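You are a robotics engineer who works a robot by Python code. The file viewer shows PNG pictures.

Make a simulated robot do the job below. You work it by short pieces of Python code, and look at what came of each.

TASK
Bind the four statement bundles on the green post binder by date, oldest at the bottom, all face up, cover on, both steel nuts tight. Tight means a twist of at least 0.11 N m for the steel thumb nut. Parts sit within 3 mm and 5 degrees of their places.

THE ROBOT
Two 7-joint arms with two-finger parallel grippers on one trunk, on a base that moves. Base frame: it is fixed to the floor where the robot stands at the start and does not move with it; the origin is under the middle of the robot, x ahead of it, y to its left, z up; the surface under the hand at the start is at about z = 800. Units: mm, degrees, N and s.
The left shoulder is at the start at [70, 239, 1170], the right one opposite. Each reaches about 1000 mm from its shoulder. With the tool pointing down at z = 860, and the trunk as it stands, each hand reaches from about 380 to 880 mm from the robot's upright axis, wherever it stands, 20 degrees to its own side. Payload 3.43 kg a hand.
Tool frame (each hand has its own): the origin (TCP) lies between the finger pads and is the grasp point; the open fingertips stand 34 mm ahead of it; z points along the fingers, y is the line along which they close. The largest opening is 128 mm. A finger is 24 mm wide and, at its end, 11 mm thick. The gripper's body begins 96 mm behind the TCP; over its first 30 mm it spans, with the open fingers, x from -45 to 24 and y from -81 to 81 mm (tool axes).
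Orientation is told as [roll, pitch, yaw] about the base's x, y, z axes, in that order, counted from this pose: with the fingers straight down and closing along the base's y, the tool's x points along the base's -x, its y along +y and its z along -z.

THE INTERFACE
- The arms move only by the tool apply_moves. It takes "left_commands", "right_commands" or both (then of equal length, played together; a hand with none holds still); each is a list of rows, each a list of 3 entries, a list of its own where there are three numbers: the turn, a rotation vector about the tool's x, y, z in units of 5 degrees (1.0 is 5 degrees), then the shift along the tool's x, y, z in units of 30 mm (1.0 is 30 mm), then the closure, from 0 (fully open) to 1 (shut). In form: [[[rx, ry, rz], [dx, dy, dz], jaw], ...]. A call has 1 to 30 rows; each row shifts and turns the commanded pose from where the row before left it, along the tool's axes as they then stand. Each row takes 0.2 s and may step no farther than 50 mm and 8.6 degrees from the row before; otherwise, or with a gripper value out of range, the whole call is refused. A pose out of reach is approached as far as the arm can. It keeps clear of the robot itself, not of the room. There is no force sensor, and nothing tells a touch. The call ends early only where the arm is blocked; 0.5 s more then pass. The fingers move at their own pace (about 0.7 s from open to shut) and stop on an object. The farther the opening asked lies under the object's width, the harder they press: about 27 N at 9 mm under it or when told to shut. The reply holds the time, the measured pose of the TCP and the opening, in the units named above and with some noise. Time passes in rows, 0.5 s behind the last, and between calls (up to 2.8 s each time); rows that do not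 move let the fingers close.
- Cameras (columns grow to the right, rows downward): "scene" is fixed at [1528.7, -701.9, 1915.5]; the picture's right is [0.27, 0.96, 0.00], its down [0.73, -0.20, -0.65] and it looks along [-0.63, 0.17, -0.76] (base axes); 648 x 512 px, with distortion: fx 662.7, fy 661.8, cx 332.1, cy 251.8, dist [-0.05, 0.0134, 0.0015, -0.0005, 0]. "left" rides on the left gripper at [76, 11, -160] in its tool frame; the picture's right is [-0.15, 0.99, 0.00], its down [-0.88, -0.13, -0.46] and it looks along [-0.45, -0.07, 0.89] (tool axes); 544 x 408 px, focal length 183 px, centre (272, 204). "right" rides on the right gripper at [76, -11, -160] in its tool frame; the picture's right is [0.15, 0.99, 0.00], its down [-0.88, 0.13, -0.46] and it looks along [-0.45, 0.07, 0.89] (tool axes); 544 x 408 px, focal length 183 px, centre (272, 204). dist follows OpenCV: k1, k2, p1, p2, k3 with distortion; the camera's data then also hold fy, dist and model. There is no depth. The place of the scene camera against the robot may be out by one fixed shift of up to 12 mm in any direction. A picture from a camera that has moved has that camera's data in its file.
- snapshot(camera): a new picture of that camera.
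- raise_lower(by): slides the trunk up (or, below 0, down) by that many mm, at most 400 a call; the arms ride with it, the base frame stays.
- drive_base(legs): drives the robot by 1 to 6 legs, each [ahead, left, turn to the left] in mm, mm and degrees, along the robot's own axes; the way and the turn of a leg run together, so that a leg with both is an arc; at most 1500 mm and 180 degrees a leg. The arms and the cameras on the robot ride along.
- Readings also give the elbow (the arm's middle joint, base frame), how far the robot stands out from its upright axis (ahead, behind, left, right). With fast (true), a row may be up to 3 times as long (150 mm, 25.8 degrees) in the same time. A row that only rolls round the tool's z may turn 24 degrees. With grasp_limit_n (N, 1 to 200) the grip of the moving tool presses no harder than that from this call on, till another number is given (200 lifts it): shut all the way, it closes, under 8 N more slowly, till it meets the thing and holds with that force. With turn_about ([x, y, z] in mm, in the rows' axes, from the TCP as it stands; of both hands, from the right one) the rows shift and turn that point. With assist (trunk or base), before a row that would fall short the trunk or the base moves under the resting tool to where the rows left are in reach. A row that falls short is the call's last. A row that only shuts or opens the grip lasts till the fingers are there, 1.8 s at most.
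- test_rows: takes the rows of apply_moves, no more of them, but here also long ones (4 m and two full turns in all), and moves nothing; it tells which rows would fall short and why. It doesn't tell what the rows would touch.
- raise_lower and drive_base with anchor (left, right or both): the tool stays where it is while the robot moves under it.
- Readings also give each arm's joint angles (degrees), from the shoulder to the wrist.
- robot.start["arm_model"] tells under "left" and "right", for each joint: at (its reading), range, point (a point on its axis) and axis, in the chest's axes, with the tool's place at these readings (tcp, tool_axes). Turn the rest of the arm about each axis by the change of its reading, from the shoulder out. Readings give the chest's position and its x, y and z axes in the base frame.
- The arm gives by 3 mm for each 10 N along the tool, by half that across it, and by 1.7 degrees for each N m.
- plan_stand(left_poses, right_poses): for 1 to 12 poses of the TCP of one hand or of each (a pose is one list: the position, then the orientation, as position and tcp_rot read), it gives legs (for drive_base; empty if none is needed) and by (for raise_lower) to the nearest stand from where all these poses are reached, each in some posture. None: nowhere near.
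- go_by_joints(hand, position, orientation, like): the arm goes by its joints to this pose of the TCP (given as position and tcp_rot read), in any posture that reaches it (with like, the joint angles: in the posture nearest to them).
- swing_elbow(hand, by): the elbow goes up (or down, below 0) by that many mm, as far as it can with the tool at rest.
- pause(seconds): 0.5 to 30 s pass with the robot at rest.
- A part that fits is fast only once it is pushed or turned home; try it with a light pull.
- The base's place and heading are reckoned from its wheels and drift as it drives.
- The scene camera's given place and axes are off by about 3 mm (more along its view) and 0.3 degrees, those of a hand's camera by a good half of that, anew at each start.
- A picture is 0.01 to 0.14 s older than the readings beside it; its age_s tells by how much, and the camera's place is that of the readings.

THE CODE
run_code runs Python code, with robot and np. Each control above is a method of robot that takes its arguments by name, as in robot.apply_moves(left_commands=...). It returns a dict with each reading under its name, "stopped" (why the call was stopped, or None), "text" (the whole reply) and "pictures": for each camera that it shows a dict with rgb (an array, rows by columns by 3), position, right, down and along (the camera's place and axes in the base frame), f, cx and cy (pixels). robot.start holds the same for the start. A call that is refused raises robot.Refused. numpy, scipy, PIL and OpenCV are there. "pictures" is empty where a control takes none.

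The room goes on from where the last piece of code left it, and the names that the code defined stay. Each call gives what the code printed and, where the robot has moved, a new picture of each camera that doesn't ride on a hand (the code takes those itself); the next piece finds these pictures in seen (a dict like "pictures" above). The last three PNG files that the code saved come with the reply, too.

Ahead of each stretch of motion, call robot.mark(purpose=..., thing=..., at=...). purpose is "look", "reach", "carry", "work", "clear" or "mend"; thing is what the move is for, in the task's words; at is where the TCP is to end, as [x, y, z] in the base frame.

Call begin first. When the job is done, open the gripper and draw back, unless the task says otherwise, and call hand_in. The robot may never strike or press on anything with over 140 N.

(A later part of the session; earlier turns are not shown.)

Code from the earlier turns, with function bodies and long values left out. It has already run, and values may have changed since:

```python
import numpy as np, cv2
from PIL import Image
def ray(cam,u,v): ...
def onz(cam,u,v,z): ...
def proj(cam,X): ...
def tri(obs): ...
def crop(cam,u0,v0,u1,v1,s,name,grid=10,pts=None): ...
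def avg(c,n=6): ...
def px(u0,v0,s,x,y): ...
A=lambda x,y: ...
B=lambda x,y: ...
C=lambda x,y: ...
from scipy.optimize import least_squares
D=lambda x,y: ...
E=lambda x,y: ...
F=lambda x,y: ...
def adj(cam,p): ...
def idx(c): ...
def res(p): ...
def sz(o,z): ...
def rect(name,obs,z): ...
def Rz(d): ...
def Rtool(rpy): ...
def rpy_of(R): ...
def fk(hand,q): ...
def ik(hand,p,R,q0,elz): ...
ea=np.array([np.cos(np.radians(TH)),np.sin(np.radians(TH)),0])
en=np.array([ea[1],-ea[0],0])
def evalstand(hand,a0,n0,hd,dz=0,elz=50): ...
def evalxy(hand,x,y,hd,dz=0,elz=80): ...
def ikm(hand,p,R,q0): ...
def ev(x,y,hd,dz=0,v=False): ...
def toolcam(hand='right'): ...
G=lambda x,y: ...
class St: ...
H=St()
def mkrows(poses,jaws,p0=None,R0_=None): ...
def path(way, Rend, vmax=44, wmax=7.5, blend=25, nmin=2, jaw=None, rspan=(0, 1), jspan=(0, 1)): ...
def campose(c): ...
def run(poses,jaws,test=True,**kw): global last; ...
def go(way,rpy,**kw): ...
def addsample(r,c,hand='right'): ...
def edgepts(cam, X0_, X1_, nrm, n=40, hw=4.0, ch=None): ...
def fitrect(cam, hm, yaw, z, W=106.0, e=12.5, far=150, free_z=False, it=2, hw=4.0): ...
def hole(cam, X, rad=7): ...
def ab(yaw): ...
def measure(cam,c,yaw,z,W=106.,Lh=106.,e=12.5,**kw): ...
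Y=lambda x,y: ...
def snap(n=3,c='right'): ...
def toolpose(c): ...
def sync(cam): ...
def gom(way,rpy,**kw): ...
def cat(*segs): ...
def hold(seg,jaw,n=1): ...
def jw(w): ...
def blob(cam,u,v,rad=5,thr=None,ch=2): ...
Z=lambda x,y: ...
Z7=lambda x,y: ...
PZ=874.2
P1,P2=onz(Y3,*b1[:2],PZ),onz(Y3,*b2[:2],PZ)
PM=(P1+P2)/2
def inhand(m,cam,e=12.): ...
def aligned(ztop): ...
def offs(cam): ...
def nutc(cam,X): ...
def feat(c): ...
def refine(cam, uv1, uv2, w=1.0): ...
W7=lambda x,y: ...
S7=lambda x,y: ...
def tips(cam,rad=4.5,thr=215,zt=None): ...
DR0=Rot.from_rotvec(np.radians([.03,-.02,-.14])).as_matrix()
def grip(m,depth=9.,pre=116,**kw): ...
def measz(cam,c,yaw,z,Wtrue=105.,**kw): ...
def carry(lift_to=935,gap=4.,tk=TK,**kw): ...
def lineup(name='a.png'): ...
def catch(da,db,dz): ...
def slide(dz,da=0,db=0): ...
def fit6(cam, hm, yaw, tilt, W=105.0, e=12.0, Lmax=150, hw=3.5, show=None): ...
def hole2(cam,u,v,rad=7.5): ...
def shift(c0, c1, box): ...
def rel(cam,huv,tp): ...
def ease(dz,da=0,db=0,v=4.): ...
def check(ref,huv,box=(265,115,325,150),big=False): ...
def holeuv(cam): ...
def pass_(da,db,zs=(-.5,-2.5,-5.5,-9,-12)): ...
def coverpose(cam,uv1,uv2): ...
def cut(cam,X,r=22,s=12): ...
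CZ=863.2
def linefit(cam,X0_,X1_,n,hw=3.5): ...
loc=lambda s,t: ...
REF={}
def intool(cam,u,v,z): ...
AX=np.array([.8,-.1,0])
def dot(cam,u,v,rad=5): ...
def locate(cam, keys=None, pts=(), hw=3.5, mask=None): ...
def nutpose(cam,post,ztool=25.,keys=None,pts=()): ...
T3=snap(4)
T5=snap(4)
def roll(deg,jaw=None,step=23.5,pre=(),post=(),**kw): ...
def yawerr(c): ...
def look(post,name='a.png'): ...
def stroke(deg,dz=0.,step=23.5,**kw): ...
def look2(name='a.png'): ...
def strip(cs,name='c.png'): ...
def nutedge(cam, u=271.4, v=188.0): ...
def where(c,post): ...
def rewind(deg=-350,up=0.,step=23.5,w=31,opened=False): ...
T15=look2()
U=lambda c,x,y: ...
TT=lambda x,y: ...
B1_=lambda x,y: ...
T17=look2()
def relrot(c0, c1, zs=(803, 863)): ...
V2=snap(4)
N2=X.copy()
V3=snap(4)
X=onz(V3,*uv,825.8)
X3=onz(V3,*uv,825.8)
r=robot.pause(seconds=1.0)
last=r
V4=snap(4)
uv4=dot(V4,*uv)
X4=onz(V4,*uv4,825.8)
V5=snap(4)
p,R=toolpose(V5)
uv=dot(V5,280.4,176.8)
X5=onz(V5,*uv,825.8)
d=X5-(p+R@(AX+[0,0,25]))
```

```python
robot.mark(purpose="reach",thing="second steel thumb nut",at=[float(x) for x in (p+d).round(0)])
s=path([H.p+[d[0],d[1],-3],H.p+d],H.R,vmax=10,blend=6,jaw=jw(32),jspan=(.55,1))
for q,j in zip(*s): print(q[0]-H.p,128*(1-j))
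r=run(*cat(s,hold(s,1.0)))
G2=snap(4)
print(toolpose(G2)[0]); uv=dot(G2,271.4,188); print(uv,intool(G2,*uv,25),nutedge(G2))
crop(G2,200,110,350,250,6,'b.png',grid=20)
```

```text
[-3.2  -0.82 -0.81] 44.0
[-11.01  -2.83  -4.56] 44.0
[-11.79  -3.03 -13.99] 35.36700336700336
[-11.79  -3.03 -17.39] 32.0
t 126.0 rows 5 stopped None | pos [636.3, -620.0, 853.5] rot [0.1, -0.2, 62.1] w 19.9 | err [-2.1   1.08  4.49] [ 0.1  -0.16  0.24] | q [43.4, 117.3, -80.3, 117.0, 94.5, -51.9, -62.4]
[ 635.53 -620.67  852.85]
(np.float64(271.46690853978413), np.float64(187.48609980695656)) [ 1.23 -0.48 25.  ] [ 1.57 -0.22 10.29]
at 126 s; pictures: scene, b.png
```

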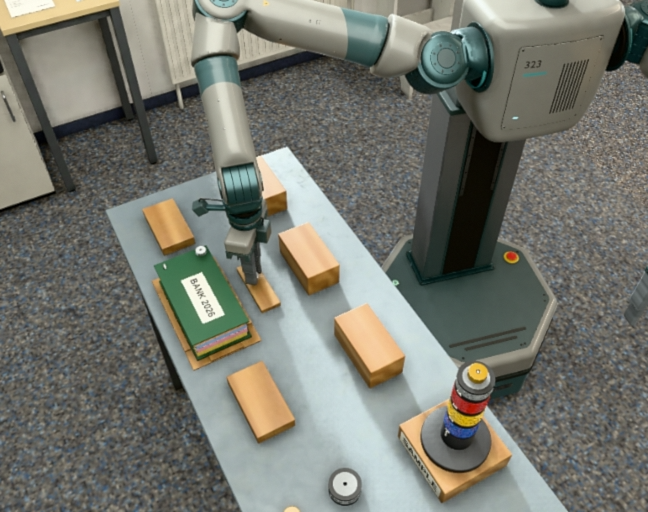

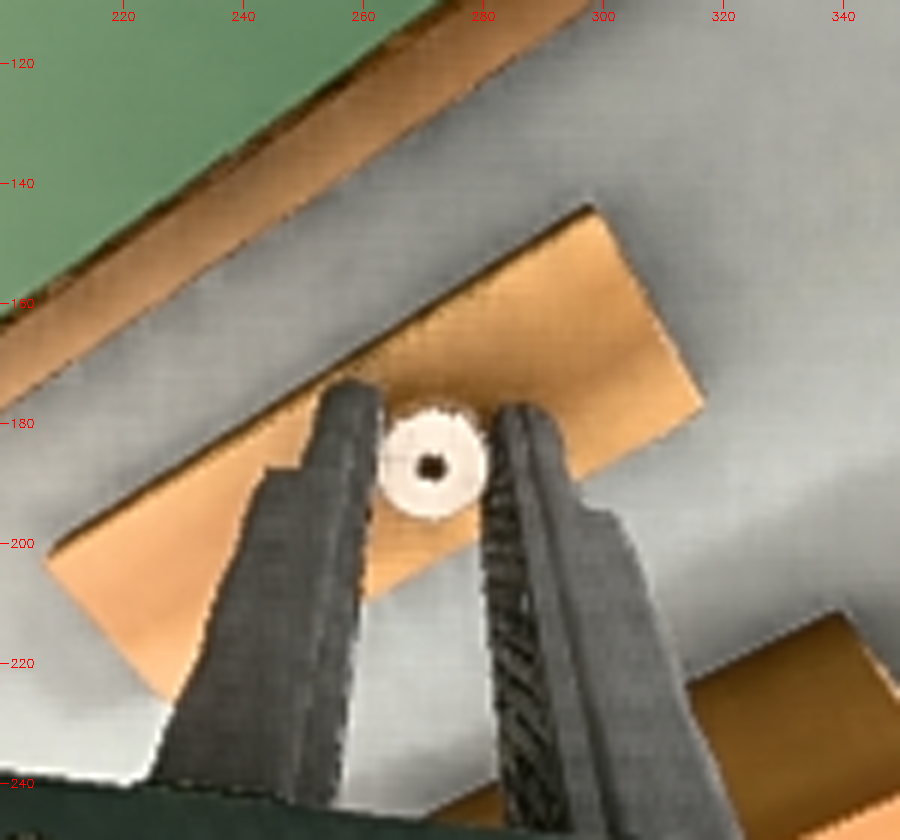

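```python
for nm,c in [('V5',V5),('G2',G2)]:
    cr=locate(c); p,R=toolpose(cr); print(nm,p,rpy_of(R),'raw',toolpose(c)[0])
    if nm=='V5': uv=dot(c,280.4,176.8); Xn=onz(cr,*uv,825.8); print(' nut',Xn)
    else: print(' nut in hand by V5',R.T@(Xn-p)); uv=dot(c,271.4,188); print(' by G2',R.T@(onz(cr,*uv,825.8)-p))
names=[k for k,v in globals().items() if isinstance(v,dict) and 'rgb' in v and v['rgb'].shape[0]==408]
for k in names:
    c=globals()[k]; p,R=toolpose(c)
    s_=''
    if p[2]<925 and (np.linalg.norm(p[:2]-P2[:2])<5 or p[2]<856): 
        try: s_=str(nutedge(c))+str(np.round(dot(c,271.4,188),2))
        except Exception as e: s_='err'
    print(k,p.round(1),rpy_of(R).round(1),s_)
```

```text
cam fix [-0.47  1.95 -0.16 -0.02 -0.21 -0.07] rms 0.09502819468290723 {'s+': 40, 'l0': 32, 'l-': 35, 'l+': 40, 'end': 9}
V5 [ 647.8  -615.91  868.11] [-0.18 -0.15 62.08] raw [ 647.6  -617.78  868.19]
 nut [ 635.88 -619.7   825.8 ]
cam fix [-0.64  2.14 -1.35 -0.03 -0.36 -0.1 ] rms 0.07310129000252948 {'s+': 40, 'l0': 33, 'l-': 36, 'l+': 40, 'end': 10}
G2 [ 636.04 -618.65  851.63] [-0.09 -0.29 62.04] raw [ 635.53 -620.67  852.85]
 nut in hand by V5 [ 1.14 -0.32 25.82]
 by G2 [ 0.9  -0.43 25.82]
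c [ 635.5 -620.7  852.8] [ 0.2 -0.1 62.1] [ 1.57 -0.22 10.29][271.47 187.49]
R0 [ 351.5 -524.2 1121.3] [0.1 0.1 0. ] 
L0 [ 640.4  -26.2 1047.2] [ -0.    0.1 -16.7] 
R1 [ 761.3 -477.  1120.2] [ 0.1  0.2 -0.3] 
Y1 [ 869.4 -455.4  924.8] [-0.1 -0.1 15.1] 
Y2 [ 868.7 -452.4  899.1] [-0.2  0.1 15.1] 
Y3 [ 703.2 -729.4  921.4] [ 0.2  0.1 13.2] 
Y4 [ 676.4 -734.1  913.7] [ 0.1 -0.3 12.8] 
Y4b [ 676.4 -734.1  913.7] [ 0.1 -0.3 12.8] 
Y5 [ 677.7 -733.6  912.1] [-0.   0.4 13.2] 
Y6 [ 678.8 -734.1  906.2] [-0.1 -0.  13.2] 
Y7 [ 677.6 -736.6  848.7] [-0.2  0.1 13.2] [-1.3  -0.08  9.52][269.53 188.66]
Y7r [ 677.5 -734.9  848.4] [-0.2  0.1 13.1] [-1.3  -0.08  9.52][269.53 188.66]
Y8 [ 676.9 -734.5  848.7] [ 0.3 -0.2 13.1] [0.81 0.44 9.14][269.27 188.32]
Y8r [ 677.8 -734.7  848.4] [ 0.3 -0.2 13.1] [0.81 0.44 9.14][269.27 188.32]
K1 [ 434.  -792.8  888.4] [ 0.2 -0.1 11.8] 
K2 [ 435.6 -789.6  863. ] [ 0.1  0.1 11.4] 
K3 [ 680.5 -733.3  917. ] [-0.1 -0.1 12.8] 
K3r [ 679.2 -734.6  917. ] [-0.1 -0.1 12.8] 
K4 [ 678.5 -734.6  906.5] [-0.  -0.  13.1] 
K4r [ 678.6 -735.   906.5] [-0.  -0.  13.1] 
K5 [ 678.1 -734.8  873. ] [-0.5  0.  13.1] 
K5r [ 677.9 -734.5  872.4] [-0.5  0.  13.1] 
K6 [ 675.6 -733.5  892. ] [ -0.8 -11.7  13.1] 
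K6r [ 675.2 -734.4  892.1] [ -0.8 -11.7  13.2] 
K7 [ 674.8 -734.7  883.8] [ -0.8 -11.6  13.2] 
cr [ 636.  -618.6  851.6] [-0.1 -0.3 62. ] [ 1.57 -0.22 10.29][271.47 187.49]
K8 [ 674.6 -734.2  861.6] [ -0.8 -11.6  13.2] 
K9 [ 674.1 -733.8  856.2] [ -0.6 -11.8  13. ] 
K10 [ 675.8 -735.1  855.7] [ -0.5 -11.9  13. ] [-0.14 -2.31  8.41][269.92 187.02]
K10r [ 674.6 -734.2  855.8] [ -0.5 -11.8  12.9] [-0.14 -2.31  8.41][269.92 187.02]
B1 [ 626.  -511.5  921.8] [-0.1 -0.1 14.2] 
B2 [ 627.3 -510.5  900. ] [ 0.4 -0.  14.3] 
B3 [ 679.8 -735.1  914.2] [ 0.2 -0.1 13.3] 
B3r [ 679.  -734.7  914.2] [ 0.2 -0.1 13.3] 
B4 [ 678.4 -735.7  904. ] [ 0.1 -0.1 13.2] 
B5 [ 679.8 -734.9  890. ] [ 0.2 -0.  13.2] 
B6 [ 679.7 -735.7  872.2] [ 0.2 -0.  13.2] 
O1 [ 380.3 -568.2  919.7] [ 0.3 -0.1 11.1] 
O2 [ 383.9 -567.4  900.5] [-0.2  0.  11.1] 
O3 [ 680.8 -733.2  912.7] [ 0.1 -0.1 13. ] 
O3r [ 681.5 -733.5  912.7] [ 0.1 -0.1 13. ] 
O4 [ 677.9 -732.6  905.2] [ 0.  -0.1 13.1] 
O5 [ 679.  -732.9  898.2] [-0.3  0.6 12.9] 
O6 [ 677.9 -733.5  900.5] [-0.2 -0.8 12.9] 
O7 [ 678.4 -734.9  901.6] [ 0.  -1.3 13. ] 
O8 [ 679.4 -733.3  896. ] [ 0.  -1.4 12.9] 
O9 [ 679.1 -734.6  886. ] [-0.1 -2.  13. ] 
C1 [ 923.  -679.1  877.4] [ 0.2  0.1 13.2] 
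C2 [ 922.2 -676.1  856. ] [ 0.3  0.  13. ] 
C3 [ 677.3 -734.2  907.4] [ 0.2  0.1 13. ] 
C3r [ 678.2 -733.8  907.4] [ 0.2  0.1 13. ] 
C4 [ 678.2 -735.6  894.5] [ 0.3  0.1 12.9] 
C5 [ 679.8 -735.   888.2] [ 0.2  0.1 12.9] 
C6 [ 680.1 -734.8  887.8] [ 0.3  0.1 12.9] 
C6r [ 678.9 -734.4  887.6] [ 0.3  0.2 12.9] 
T1 [ 619.1 -624.1  872.6] [ -0.1  -0.2 118.2] 
T2 [ 620.  -624.   850.7] [  0.1  -0.3 118. ] [ 0.65 -0.46 10.29][271.36 188.07]
T3 [ 579.4 -716.6  916.8] [ -0.2   0.3 118.1] [ 0.8 -0.4 10.2][271.29 188.09]
T3r [ 578.4 -715.6  916.5] [ -0.3   0.2 118. ] [ 0.8 -0.4 10.2][271.29 188.09]
T4 [ 579.7 -717.2  909.1] [ -0.2   0.4 118.1] [ 0.73 -0.34 10.32][271.32 188.08]
T4r [ 578.1 -716.   908.4] [ -0.3   0.3 118. ] [ 0.73 -0.34 10.32][271.32 188.08]
T5 [ 580.9 -717.   904.8] [ -0.1   0.3 118.1] [ 0.75 -0.3  10.31][271.35 188.03]
T5r [ 578.5 -715.5  904.8] [ -0.1   0.3 118.1] [ 0.75 -0.3  10.31][271.35 188.03]
T6 [ 579.3 -717.5  903.7] [ -0.1   0.2 118.1] [ 0.73 -0.39 10.38][271.36 188.3 ]
T6r [ 578.8 -715.9  903.4] [ -0.2   0.1 118. ] [ 0.73 -0.39 10.38][271.36 188.3 ]
T7 [ 579.6 -716.3  902.1] [ -0.1  -0.1 -46.3] [ 0.58 -0.11 10.4 ][271.83 186.71]
T7r [ 579.  -717.6  901.7] [ -0.1  -0.1 -49.5] [ 0.58 -0.11 10.4 ][271.83 186.71]
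T8 [ 580.8 -717.8  903.1] [ -0.1   0.2 144. ] [ 0.53 -0.52 10.47][271.24 188.73]
T9 [ 580.1 -717.4  902.1] [ -0.1  -0.2 134.3] [ 1.02 -0.36 10.57][271.23 188.38]
T10 [ 580.6 -716.7  901.4] [ -0.2   0.  144.3] [ 1.62 -0.42 10.6 ][271.56 188.05]
T11 [ 579.3 -716.2  900.6] [ -0.1   0.  129. ] [ 1.54 -0.33 10.45][271.59 187.86]
T12 [ 580.6 -717.   901.4] [ -0.1  -0.1 129.1] [ 0.7  -0.86 10.57][271.04 188.59]
T13 [ 579.7 -717.9  901.9] [  0.    0.2 121.1] [ 1.6  -0.45 10.39][271.38 187.71]
T14 [ 579.4 -717.6  901.8] [ -0.1   0.5 136.2] [ 1.67 -0.43 10.54][271.33 187.87]
T15 [ 579.7 -718.2  901.2] [  0.    0.  126.1] [ 1.46 -0.53 10.37][271.27 187.75]
T16 [ 579.8 -717.1  900.1] [  0.1   0.3 136.3] [ 1.42 -0.47 10.46][271.33 187.74]
T16r [ 578.3 -715.4  900.5] [ -0.    0.4 136. ] [ 1.42 -0.47 10.46][271.33 187.74]
T8r [ 578.6 -716.1  902.5] [ -0.2   0.2 144. ] [ 0.53 -0.52 10.47][271.24 188.73]
T1r [ 619.1 -624.1  872.6] [ -0.1  -0.2 118.2] 
T17 [ 579.2 -716.8  901.2] [ -0.2   0.2 126. ] [ 1.84 -0.5  10.44][271.26 187.26]
T18 [ 580.6 -716.9  900.2] [  0.1   0.1 -48.5] [ 1.42 -0.29 10.42][271.82 186.34]
T19 [ 579.  -717.3  901.7] [ -0.3  -0.1 -49.1] [ 2.15  0.77 10.45][273.12 187.01]
V1 [ 686.1 -610.6  873.4] [ 0.1  0.  40. ] 
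V2 [ 686.1 -610.6  873.4] [ 0.1  0.  40. ] 
V3 [ 647.6 -618.   868.4] [-0.  -0.1 62.2] 
V4 [ 647.6 -617.8  868.2] [ 0.  -0.1 62.1] 
V5 [ 647.6 -617.8  868.2] [ 0.  -0.1 62.1] 
G2 [ 635.5 -620.7  852.8] [ 0.2 -0.1 62.1] [ 1.57 -0.22 10.29][271.47 187.49]
at 126 s; pictures: none, as the robot has not moved
```

```python
print(last['text'])
ims=[]
for k in ['T3','T8','T16','T17']:
    c=globals()[k]; cr=locate(c); u,v=proj(cr,P1)[0]; print(k,u,v, proj(cr,np.r_[P1[:2],CZ])[0])
    K=16; u0,v0=int(u)-16,int(v)-14
    im=cv2.resize(c['rgb'][v0:v0+34,u0:u0+32],None,fx=K,fy=K,interpolation=cv2.INTER_CUBIC).copy()
    for zz,col,rr in [(PZ,(255,0,0),2.5),(CZ,(0,0,255),2.5)]:
        pts=proj(cr,np.array([[P1[0]+rr*np.cos(a),P1[1]+rr*np.sin(a),zz] for a in np.linspace(0,2*np.pi,30)]))
        cv2.polylines(im,[((pts-[u0,v0]+.5)*K).astype(np.int32)],True,col,1)
    ims.append(im)
Image.fromarray(np.vstack([np.hstack(ims[:2]),np.hstack(ims[2:])])).save('a.png')
print(robot.start['arm_model']['right'])
```

```text
time_s: 126.0
left_position: [1050.0, 20.8, 1048.5]
left_tcp_rot: [0.1, 0.0, -0.4]
left_width: 127.8
left_joint angles: [85.0, 5.6, -62.5, 78.8, 79.0, -115.3, 69.6]
left_elbow: [912.3, 300.3, 1146.8]
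right_position: [636.3, -620.0, 853.5]
right_tcp_rot: [0.1, -0.2, 62.1]
right_width: 19.9
right_joint angles: [43.4, 117.3, -80.3, 117.0, 94.5, -51.9, -62.4]
right_elbow: [364.4, -581.5, 1295.6]
right joints allow a turn about the tool's z of: [230.0, -110.0]
trunk travel left (down, up): [-650.0, 290.0]
robot x, y, heading: [412.1, 47.6, -0.3]
stands out: [691.0, 299.0, 330.0, 765.0]
chest position: [414.9, 47.4, 1170.2]
chest axes: [[1.0, -0.0052, -0.0028], [0.0052, 1.0, 0.0023], [0.0028, -0.0024, 1.0]]
cam fix [-1.02  0.71 -0.36  0.1  -0.01 -0.02] rms 0.1321890736878001 {'s+': 12, 'l0': 40, 'l-': 40, 'l+': 40, 's-': 40, 'end': 29}
T3 303.60675933470685 112.43105370267304 [302.   112.36]
cam fix [-2.28  1.63 -0.56  0.   -0.02 -0.01] rms 0.11145195225354035 {'s+': 17, 'l0': 40, 'l-': 31, 'l+': 40, 's-': 40, 'end': 24}
T8 333.66818028242864 137.27397974301095 [330.46 135.9 ]
cam fix [-1.89  1.37  0.53  0.03 -0.09 -0.23] rms 0.10212381066291934 {'s+': 16, 'l0': 40, 'l-': 35, 'l+': 40, 's-': 40, 'end': 24}
T16 327.67507213726117 128.11228462743492 [324.66 127.22]
cam fix [-1.13  1.52 -0.53  0.02 -0.01 -0.17] rms 0.10309776596647663 {'s+': 13, 'l0': 40, 'l-': 40, 'l+': 40, 's-': 40, 'end': 26}
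T17 316.6896536300653 117.84929030604921 [314.25 117.45]
{'at': [19.28, 125.31, -15.79, 121.32, 122.07, -78.87, 17.19], 'range': [[-66.0, 170.0], [-23.0, 147.0], [-147.0, 147.0], [2.0, 144.0], [-164.0, 164.0], [-115.0, 115.0], [-172.0, 172.0]], 'point': [[66.2, -161.0, 0.9], [66.2, -237.1, 1.0], [41.5, -341.9, 71.3], [15.8, -591.4, 238.9], [128.1, -585.6, 235.6], [342.9, -519.3, 192.4], [343.2, -519.5, 137.4]], 'axis': [[0.0, -1.0, 0.002], [-0.9429, -0.0007, -0.3332], [-0.1926, -0.8149, 0.5466], [-0.0051, 0.5579, 0.8299], [0.9384, 0.2895, -0.1889], [0.2956, -0.9553, 0.0042], [0.0053, -0.0027, -1.0]], 'slides': [False, False, False, False, False, False, False], 'tcp': [344.2, -520.0, -43.6], 'tool_axes': [[-1.0, -0.0001, -0.0053], [0.0, 1.0, -0.0027], [0.0053, -0.0027, -1.0]]}
at 126 s; pictures: a.png
```

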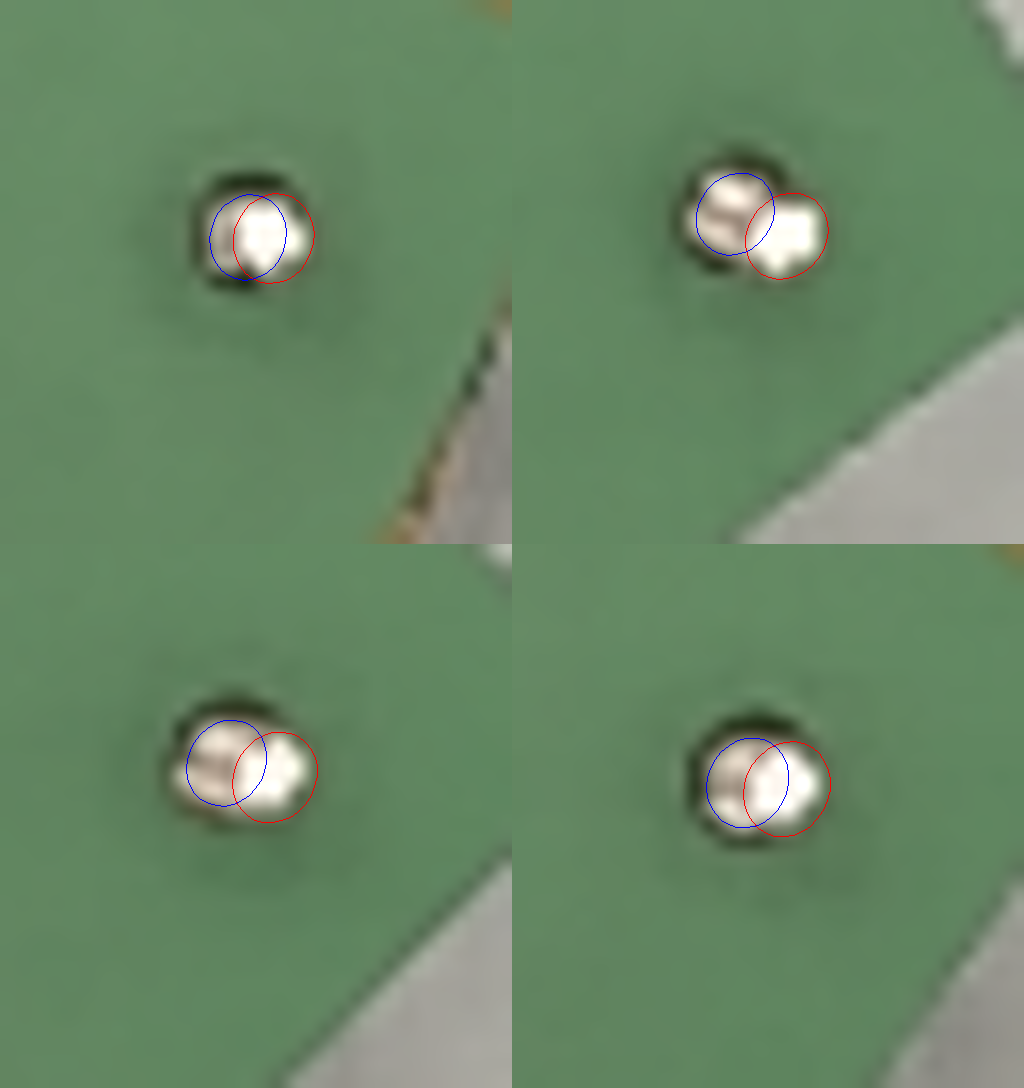

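```python
H.dp=np.array([1.8,-.5,-2.8])
nh=np.array([1.0,-.35,25.5])
for yaw in [95,100,105,110,115,120,125]:
    R=Rtool([0,0,yaw]); t=P1+[0,0,4+14]-R@nh
    s=gom([[636,-620,932],[t[0],t[1],932],t],[0,0,yaw],blend=20,vmax=36,rspan=(.1,.9))
    out=[]
    for deg in [0,320,335,345]:
        ps=list(s[0]); 
        if deg: ps+=[(ps[-1][0],ps[-1][1]@Rz(deg*(i+1)/15)) for i in range(15)]
        tt=robot.test_rows(right_commands=mkrows(ps,[1.]*len(ps)))
        out.append('ok' if 'every row is in reach' in tt['text'] else 'X')
    print(yaw,len(s[0]),out)
print(tt['text'])
```

```text
95 10 ['ok', 'ok', 'ok', 'X']
100 10 ['ok', 'ok', 'ok', 'X']
105 10 ['ok', 'ok', 'ok', 'ok']
110 11 ['ok', 'ok', 'ok', 'ok']
115 12 ['ok', 'ok', 'ok', 'ok']
120 12 ['ok', 'ok', 'ok', 'ok']
125 13 ['ok', 'ok', 'ok', 'ok']
every row is in reach
at 126 s; pictures: scene
```

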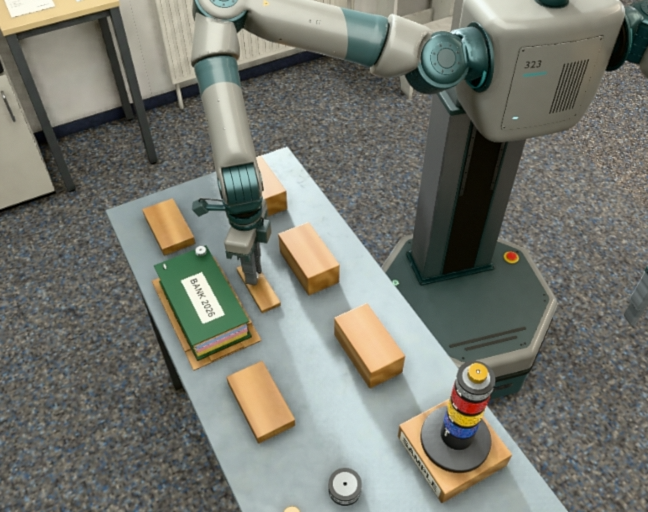

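```python
yaw=108
R=Rtool([0,0,yaw]); t=P1+[0,0,4+14]-R@nh
robot.mark(purpose="carry",thing="second steel thumb nut",at=[float(x) for x in (t-[0,0,14]).round(0)])
s=gom([[636,-620,932],[t[0],t[1],932],t],[0,0,yaw],blend=20,vmax=32,rspan=(.1,.9))
for q in s[0]: print((q[0]-H.dp).round(1),rpy_of(q[1]).round(1))
r=run(*s)
print([l for l in last['text'].split('\n') if 'allow' in l])
U1=snap(4)
U1r,X=nutpose(U1,P1,ztool=25.5); print(nutedge(U1))
im=cv2.resize(U1['rgb'],None,fx=2,fy=2,interpolation=cv2.INTER_CUBIC).copy()
for k,(e0,e1,nn) in REF.items():
    a_,b_=proj(U1r,[e0,e1]); cv2.line(im,tuple(((a_+.5)*2).astype(int)),tuple(((b_+.5)*2).astype(int)),(255,0,0),1)
Image.fromarray(im).save('a.png')
crop(U1,200,110,350,250,6,'b.png',grid=20)
```

```text
[ 636.6 -620.5  858.8] [-0.  -0.  61.9]
[ 636.4 -620.4  880. ] [-0.  -0.  62.1]
[ 636.1 -620.2  910.6] [-0.  -0.  68.5]
[ 633.7 -630.2  931.1] [-0.  -0.  75.1]
[ 627.  -659.5  932. ] [-0.1  0.  81.6]
[ 620.2 -689.7  932. ] [-0.1  0.  88.1]
[ 613.4 -719.9  932. ] [-0.1  0.  94.7]
[ 606.5 -750.1  932. ] [ -0.1   0.1 101.2]
[ 599.8 -779.6  931.6] [ -0.1   0.1 107.7]
[ 597.  -792.2  923.4] [ -0.1   0.1 107.9]
[ 596.7 -793.5  917.7] [ -0.1   0.1 107.9]
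t 128.7 rows 11 stopped None | pos [596.7, -791.9, 918.9] rot [0.2, 0.0, 107.8] w 19.9 | err [-1.77  2.12  4.  ] [ 0.3  -0.07 -0.08] | q [52.9, 116.8, -80.6, 85.4, 109.0, -67.7, -141.9]
["right joints allow a turn about the tool's z of: [340.0, -30.0]"]
cam fix [-1.82  2.92 -2.06  0.02  0.   -0.47] rms 0.2502953319531425 {'l-': 40, 'l+': 28, 'end': 3, 's-': 40}
nut px [271.37 187.45] in hand [ 1.06 -0.56 25.5 ] top z 889.57 nut - post xy [-1.99  3.72] tool [ 594.51 -789.79  915.07] [  0.07  -0.01 107.41]
[ 1.43 -0.54 10.2 ]
at 129 s; pictures: scene, a.png, b.png
```

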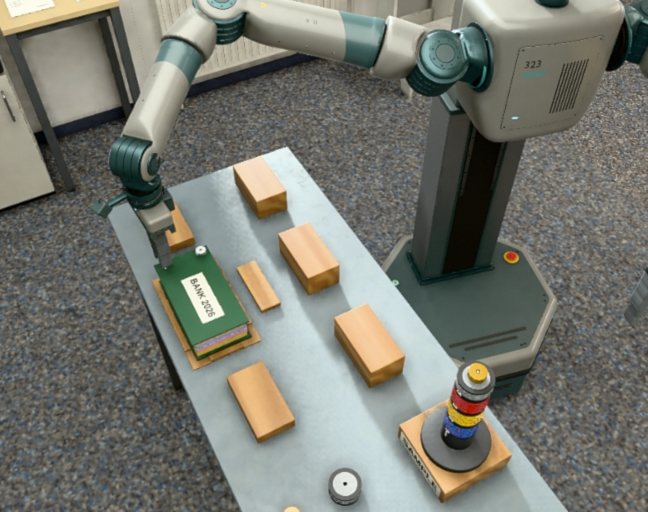

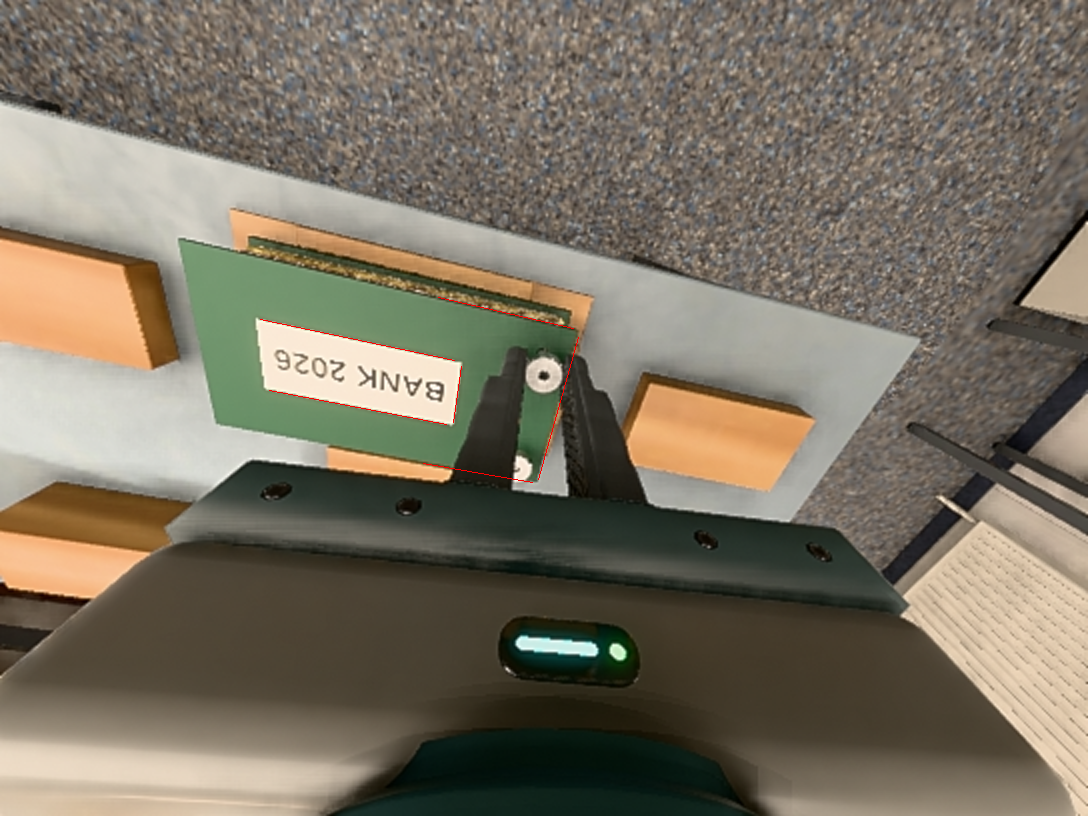

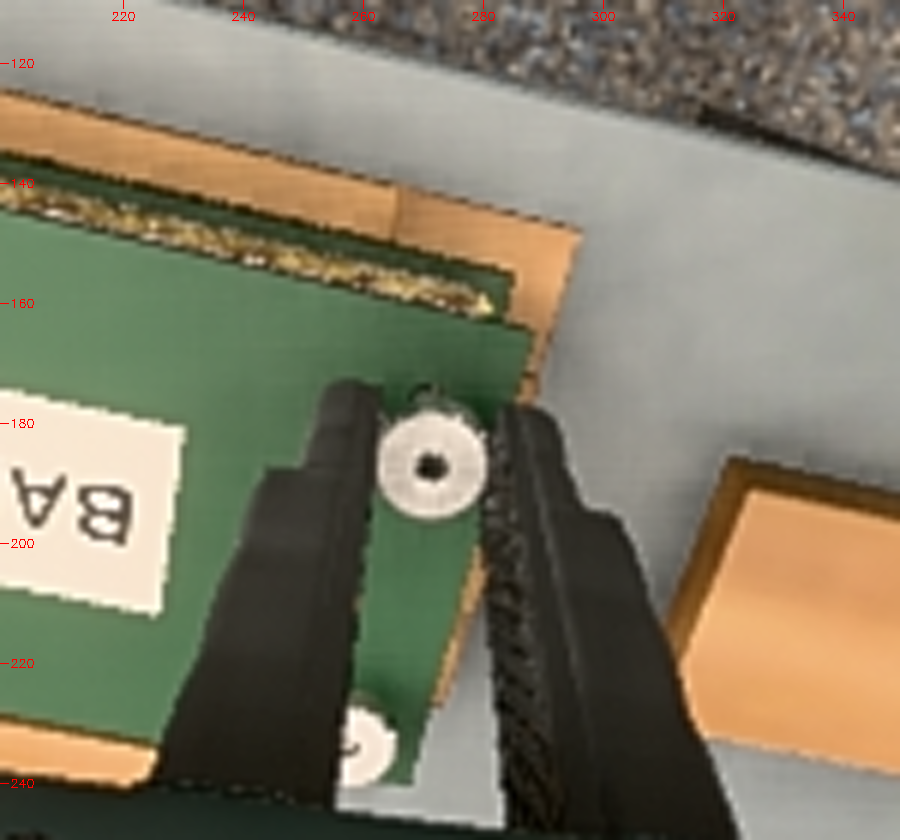

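```python
for k,v in REF.items(): print(k,ab(v[0]) if 0 else v[0],v[1],v[2])
print(ea,en,PM)
ims=[cv2.resize(globals()[k]['rgb'][:260],None,fx=2,fy=2,interpolation=cv2.INTER_CUBIC) for k in ['T3','T17']]
Image.fromarray(np.vstack(ims)).save('a.png')
crop(U1,250,150,300,205,18,'b.png',grid=5)
```

```text
end [ 583.01 -812.06  863.2 ] [ 558.83 -706.8   863.2 ] [-0.97 -0.22  0.  ]
s- [ 587.85 -815.54  863.2 ] [ 664.9 -798.1  863.2] [ 0.22 -0.98  0.  ]
s+ [ 561.58 -701.74  863.2 ] [ 638.63 -684.32  863.2 ] [-0.22  0.98 -0.  ]
l0 [ 639.22 -764.19  863.2 ] [ 630.27 -725.2   863.2 ] [-0.97 -0.22  0.  ]
l- [ 644.26 -766.18  863.2 ] [ 754.25 -741.13  863.2 ] [ 0.22 -0.98  0.  ]
l+ [ 633.98 -721.63  863.2 ] [ 743.92 -696.4   863.2 ] [-0.22  0.97 -0.  ]
[0.97 0.22 0.  ] [ 0.22 -0.97  0.  ] [ 588.33 -755.41  874.2 ]
at 129 s; pictures: a.png, b.png
```

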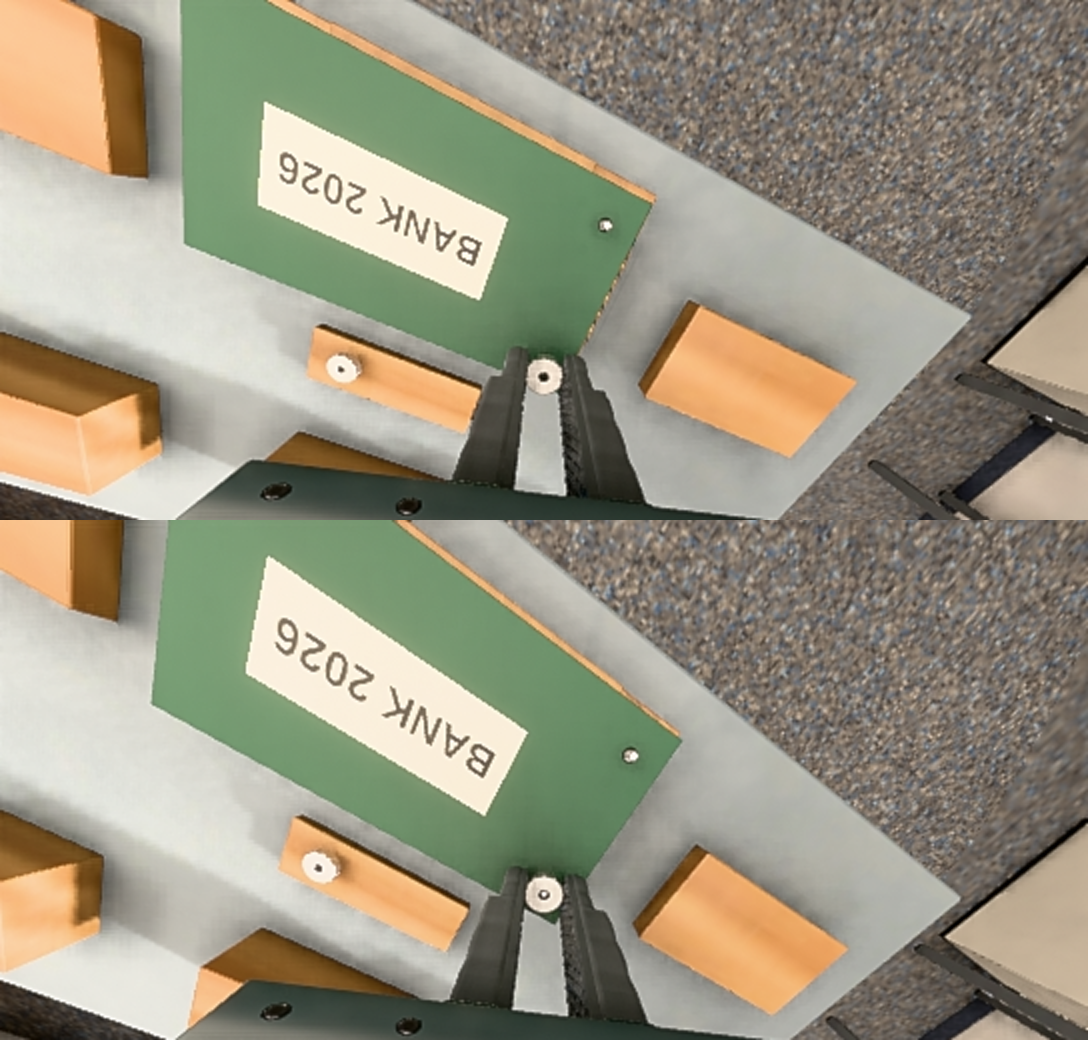

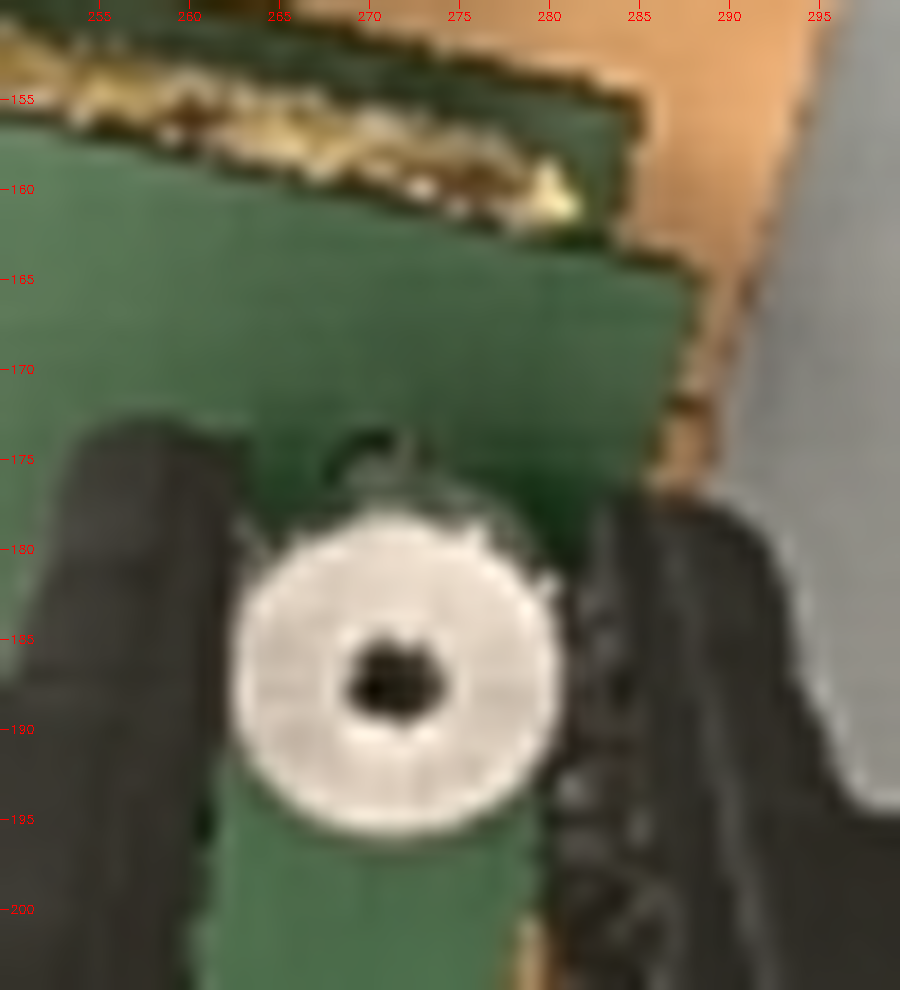

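```python
def fitline(c,e0,e1,nn,hw=4):
    for it in range(2):
        q=edgepts(c,e0,e1,nn,n=50,hw=hw); X=np.array([onz(c,u,v,CZ) for u,v in q]); dd=(e1-e0)/np.linalg.norm(e1-e0)
        t=(X-e0)@dd; o=(X-e0)@nn; s=least_squares(lambda x:x[0]+x[1]*t-o,[0,0],loss='soft_l1',f_scale=.2).x
        L=np.linalg.norm(e1-e0); e0,e1=e0+nn*s[0],e1+nn*(s[0]+s[1]*L)
    return e0,e1
T3r=locate(T3); T17r=locate(T17); T5r=locate(T5); T15r=locate(T15)
print(onz(T3r,264/2,102/2,CZ),onz(T3r,258/2,205/2,CZ),onz(T3r,184/2,243/2,CZ))
a_,b_=ab(13.)
co=lambda X:((X-PM)@a_,(X-PM)@b_)
for X in [onz(T3r,132,51,CZ),onz(T3r,129,102.5,CZ),onz(T3r,92,121.5,CZ)]: print(co(X))
for k,v in REF.items(): print(k,np.round(co(v[0]),2),np.round(co(v[1]),2))
```

```text
cam fix [-1.02  0.71 -0.36  0.1  -0.01 -0.02] rms 0.1321890736878001 {'s+': 12, 'l0': 40, 'l-': 40, 'l+': 40, 's-': 40, 'end': 29}
cam fix [-1.13  1.52 -0.53  0.02 -0.01 -0.17] rms 0.10309776596647663 {'s+': 13, 'l0': 40, 'l-': 40, 'l+': 40, 's-': 40, 'end': 26}
cam fix [-2.49  1.37 -0.09  0.04 -0.01 -0.  ] rms 0.11927919006655709 {'s+': 11, 'l0': 40, 'l-': 40, 'l+': 40, 's-': 40, 'end': 28}
cam fix [-1.45  2.49  0.35  0.05 -0.04 -0.2 ] rms 0.09279542770721373 {'s+': 13, 'l0': 40, 'l-': 40, 'l+': 40, 's-': 40, 'end': 26}
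[ 757.12 -739.71  863.2 ] [ 746.47 -695.71  863.2 ] [ 773.02 -653.95  863.2 ]
(np.float64(167.99380445170493), np.float64(-22.67014995585622))
(np.float64(167.51339211518373), np.float64(22.59646829088258))
(np.float64(202.77935696235429), np.float64(57.31013514778379))
end [-17.93 -54.  ] [-17.82  54.  ]
s- [-14.   -58.48] [ 65.   -58.82]
s+ [-14.    58.31] [65.   57.95]
l0 [ 47.6 -20. ] [47.65 20.  ]
l- [ 52.07 -23.08] [164.87 -23.41]
l+ [52.07 22.64] [164.87  22.49]
at 129 s; pictures: none, as the robot has not moved
```

```python
W_=lambda a,b:np.r_[(PM+a*a_+b*b_)[:2],CZ]
init={'l0':(W_(47.6,-19),W_(47.6,19),-a_),'l1':(W_(167.7,-19),W_(167.7,19),a_),'l-':(W_(52,-23.1),W_(163,-23.3),-b_),'l+':(W_(52,22.6),W_(163,22.5),b_),
      'far':(W_(202.8,-30),W_(202.8,52),a_),'s+':(W_(50,58),W_(197,57.5),b_)}
REF2={}
for k,(e0,e1,nn) in init.items():
    E=np.array([fitline(c,e0,e1,nn) for c in [T3r,T5r,T15r,T17r]])
    print(k,[np.round([(x[0]-PM)@nn,(x[1]-PM)@nn],2).tolist() for x in E])
    REF2[k]=(E[:,0].mean(0),E[:,1].mean(0),nn)
def locate2(cam,hw=3.0,rot=.15):
    c=cam
    for it in range(4):
        obs=[]
        for k,(e0,e1,nn) in REF2.items():
            for t in np.linspace(0,1,40):
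                X=e0+(e1-e0)*t; u,v=proj(c,X)[0]
                if not(8<u<535 and 8<v<226+(u-130)*.1): continue
                if v>168 and 247-(v-172)*.36-3<u<300+(v-172)*.36: continue
                q=edgepts(c,X,X,nn,n=1,hw=hw if it else 5)
                if len(q): obs.append((q[0],e0,nn,k))
        def f(q):
            cc=adj(cam,q); return np.r_[[(onz(cc,*uv,CZ)-e0)@nn/.25 for uv,e0,nn,k in obs],q[:3]/2,q[3:]/rot]
        s=least_squares(f,np.zeros(6),loss='soft_l1'); c=adj(cam,s.x)
    ks=[o[3] for o in obs]; print('cam fix',s.x,'rms',np.median(np.abs(s.fun[:len(obs)]))*.25,{k:ks.count(k) for k in set(ks)})
    return c
def nutpose2(cam,post=P1,zt=25.5,rot=.15):
    cr=locate2(cam,rot=rot); p,R=toolpose(cr); uv=dot(cam,271.4,188); nt=intool(cam,*uv,zt); X=p+R@nt; e=nutedge(cam)
    print('nut px',np.round(uv,2),'in hand',nt,'rim',e,'top z %.2f'%X[2],'nut - post xy',(X-post)[:2],'tool',p,rpy_of(R)); return cr,X
for rot in [.05,.15,.5]: U1r,X=nutpose2(U1,rot=rot)
U1r,X=nutpose2(U1)
print('hole px',proj(U1r,np.r_[P1[:2],CZ]),'corner',proj(U1r,[W_(-17.93,-58.46),W_(-17.82,58.3)]),'nut1 dot',proj(U1r,np.r_[P2[:2],875]))
K=18;u0,v0=250,150
im=cv2.resize(U1['rgb'][v0:v0+50,u0:u0+50],None,fx=K,fy=K,interpolation=cv2.INTER_CUBIC).copy()
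im=np.clip(im.astype(float)*1.8,0,255).astype(np.uint8)
for zz,col,rr in [(CZ,(255,0,0),3.3),(CZ,(0,0,255),2.4)]:
    pts=proj(U1r,np.array([[P1[0]+rr*np.cos(a),P1[1]+rr*np.sin(a),zz] for a in np.linspace(0,2*np.pi,30)]))
    cv2.polylines(im,[((pts-[u0,v0]+.5)*K).astype(np.int32)],True,col,1)
pts=proj(U1r,[W_(30,-58.67),W_(-17.93,-58.46),W_(-17.82,58.3)]); cv2.polylines(im,[((pts-[u0,v0]+.5)*K).astype(np.int32)],False,(255,0,0),1)
Image.fromarray(im).save('b.png')
```

```text
l0 [[-47.62, -47.84], [-47.63, -47.82], [-47.74, -47.55], [-47.6, -47.82]]
l1 [[168.31, 168.67], [168.36, 168.46], [168.48, 168.51], [168.46, 168.52]]
l- [[23.28, 23.32], [23.16, 23.6], [23.18, 23.6], [23.23, 23.52]]
l+ [[22.59, 22.52], [22.62, 22.43], [22.54, 22.55], [22.54, 22.6]]
far [[203.39, 203.37], [203.31, 203.32], [203.67, 203.43], [203.75, 203.37]]
s+ [[57.66, 57.24], [57.79, 56.76], [57.9, 56.93], [57.82, 57.03]]
cam fix [-4.39  2.63 -3.18  0.04 -0.89 -0.25] rms 0.22737557933696087 {'s+': 40, 'l1': 40, 'l0': 40, 'l-': 40, 'l+': 40, 'far': 40}
nut px [271.37 187.45] in hand [ 1.06 -0.56 25.5 ] rim [ 1.43 -0.54 10.2 ] top z 887.98 nut - post xy [-1.9   3.36] tool [ 594.19 -790.16  913.46] [ -0.79   0.24 107.63]
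cam fix [-5.39  2.79 -4.12  0.11 -1.13 -0.34] rms 0.23010454031633015 {'s+': 40, 'l1': 40, 'l0': 40, 'l-': 40, 'l+': 40, 'far': 40}
nut px [271.37 187.45] in hand [ 1.06 -0.56 25.5 ] rim [ 1.43 -0.54 10.2 ] top z 886.99 nut - post xy [-2.03  3.78] tool [ 593.96 -789.77  912.47] [ -1.03   0.25 107.54]
cam fix [-5.73  2.84 -4.45  0.13 -1.21 -0.37] rms 0.23176943967704539 {'s+': 40, 'l1': 40, 'l0': 40, 'l-': 40, 'l+': 40, 'far': 40}
nut px [271.37 187.45] in hand [ 1.06 -0.56 25.5 ] rim [ 1.43 -0.54 10.2 ] top z 886.65 nut - post xy [-2.08  3.92] tool [ 593.88 -789.64  912.13] [ -1.11   0.25 107.51]
cam fix [-5.39  2.79 -4.12  0.11 -1.13 -0.34] rms 0.23010454031633015 {'s+': 40, 'l1': 40, 'l0': 40, 'l-': 40, 'l+': 40, 'far': 40}
nut px [271.37 187.45] in hand [ 1.06 -0.56 25.5 ] rim [ 1.43 -0.54 10.2 ] top z 886.99 nut - post xy [-2.03  3.78] tool [ 593.96 -789.77  912.47] [ -1.03   0.25 107.54]
hole px [[271.58 176.76]] corner [[290.13 165.31]
 [268.41 242.9 ]] nut1 dot [[258.05 235.45]]
at 129 s; pictures: b.png
```

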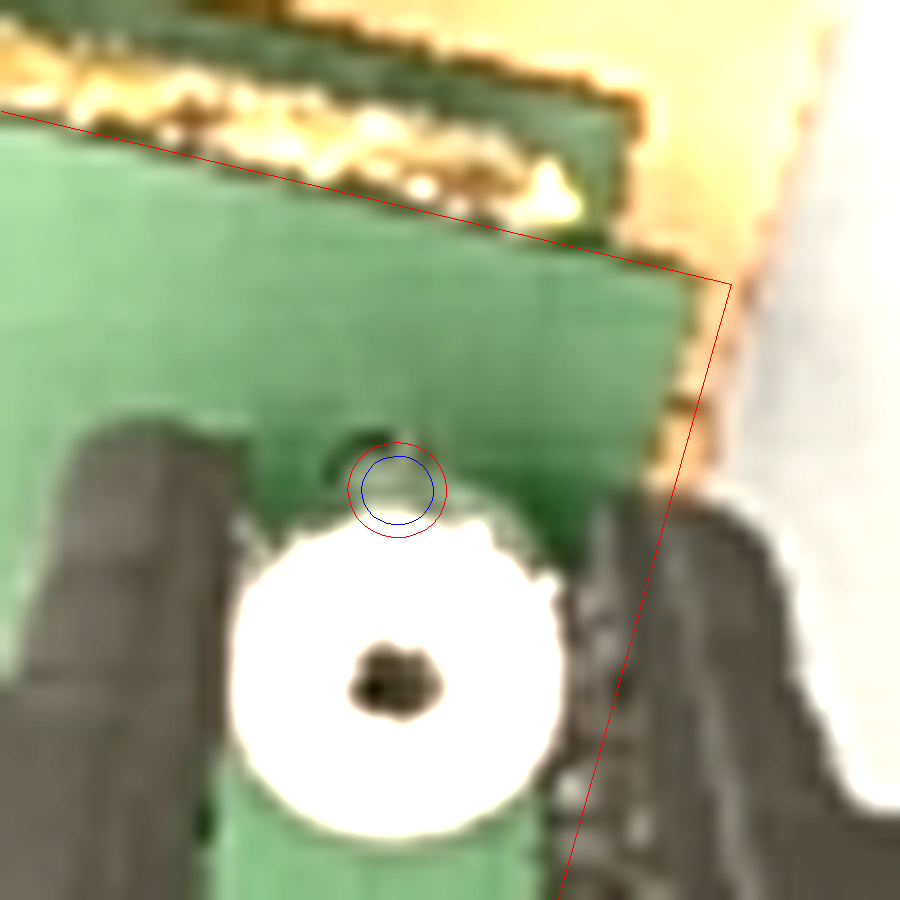

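```python
U1=snap(8)
p,R=toolpose(U1); print(p,rpy_of(R))
nt=intool(U1,*dot(U1,271.4,188),25.5); print('nut',nt)
for zt in [53,54,55,56]:
    h=intool(U1,270.6,176.1,zt); cn=intool(U1,288.5,164.9,zt)
    print(zt,'hole-nut (base)',(R@(h-nt))[:2],' by corner',(R@(cn-nt)+(P1-W_(-17.93,-58.46)))[:2])
def edgeoff(c,e0,e1,nn,n=12,hw=2.5):
    q=edgepts(c,e0,e1,nn,n=n,hw=hw); return np.array([(onz(c,u,v,CZ)-e0)@nn for u,v in q])
for c,nm in [(U1,'U1 raw'),(T3r,'T3r'),(T17r,'T17r')]:
    print(nm)
    for k,(e0,e1,nn) in {'l0':REF2['l0'],'l- near':(W_(52,-23.2),W_(75,-23.3),-b_),'l+ near':(W_(52,22.6),W_(75,22.6),b_),'l- far':(W_(140,-23.5),W_(163,-23.5),-b_),'l+ far':(W_(140,22.5),W_(163,22.5),b_),'l1':REF2['l1'],'far':REF2['far'],
        's+ near':(W_(50,57.8),W_(80,57.7),b_),'end':(W_(-17.9,-55),W_(-17.9,-47),-a_),'end2':(W_(-17.85,20),W_(-17.85,50),-a_)}.items():
        o=edgeoff(c,e0,e1,nn,hw=3.5 if k[:3]!='end' else 3); print('  ',k,len(o),np.round(np.median(o),2) if len(o) else None,np.round(o.std(),2) if len(o) else None)
K=24;u0,v0=258,160
im=cv2.resize(U1['rgb'][v0:v0+25,u0:u0+36],None,fx=K,fy=K,interpolation=cv2.INTER_CUBIC).copy()
im=np.clip(im.astype(float)*2.2,0,255).astype(np.uint8)
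for u,v,rr in [(270.6,176.1,2.5),(288.5,164.9,.3)]: cv2.circle(im,(int((u-u0+.5)*K),int((v-v0+.5)*K)),int(rr*K),(255,0,0),1)
Image.fromarray(im).save('b.png')
crop(U1,245,205,290,250,18,'a.png',grid=5)
```

```text
[ 595.78 -793.05  917.1 ] [  0.08   0.01 107.88]
nut [ 1.06 -0.52 25.5 ]
53 hole-nut (base) [ 2.49 -2.9 ]  by corner [ 2.85 -2.66]
54 hole-nut (base) [ 2.34 -2.6 ]  by corner [ 2.65 -2.46]
55 hole-nut (base) [ 2.2  -2.29]  by corner [ 2.44 -2.26]
56 hole-nut (base) [ 2.05 -1.99]  by corner [ 2.23 -2.06]
U1 raw
   l0 12 -0.33 0.22
   l- near 12 1.9 0.23
   l+ near 12 -1.59 0.27
   l- far 12 1.29 0.26
   l+ far 12 -1.13 0.31
   l1 12 0.81 0.27
   far 12 0.49 0.2
   s+ near 12 0.53 0.17
   end 12 -0.75 1.18
   end2 12 -0.65 0.23
T3r
   l0 12 -0.04 0.09
   l- near 12 0.04 0.15
   l+ near 12 -0.02 0.13
   l- far 12 -0.28 0.15
   l+ far 12 0.02 0.19
   l1 12 -0.01 0.2
   far 12 -0.16 0.17
   s+ near 12 -0.09 0.24
   end 12 0.4 0.16
   end2 8 -0.48 1.11
T17r
   l0 12 -0.04 0.09
   l- near 12 0.05 0.15
   l+ near 12 -0.05 0.13
   l- far 12 -0.21 0.12
   l+ far 12 0.02 0.14
   l1 12 0.04 0.17
   far 9 0.19 0.17
   s+ near 12 -0.01 0.17
   end 12 -0.0 0.13
   end2 7 0.02 0.94
at 129 s; pictures: b.png, a.png
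```

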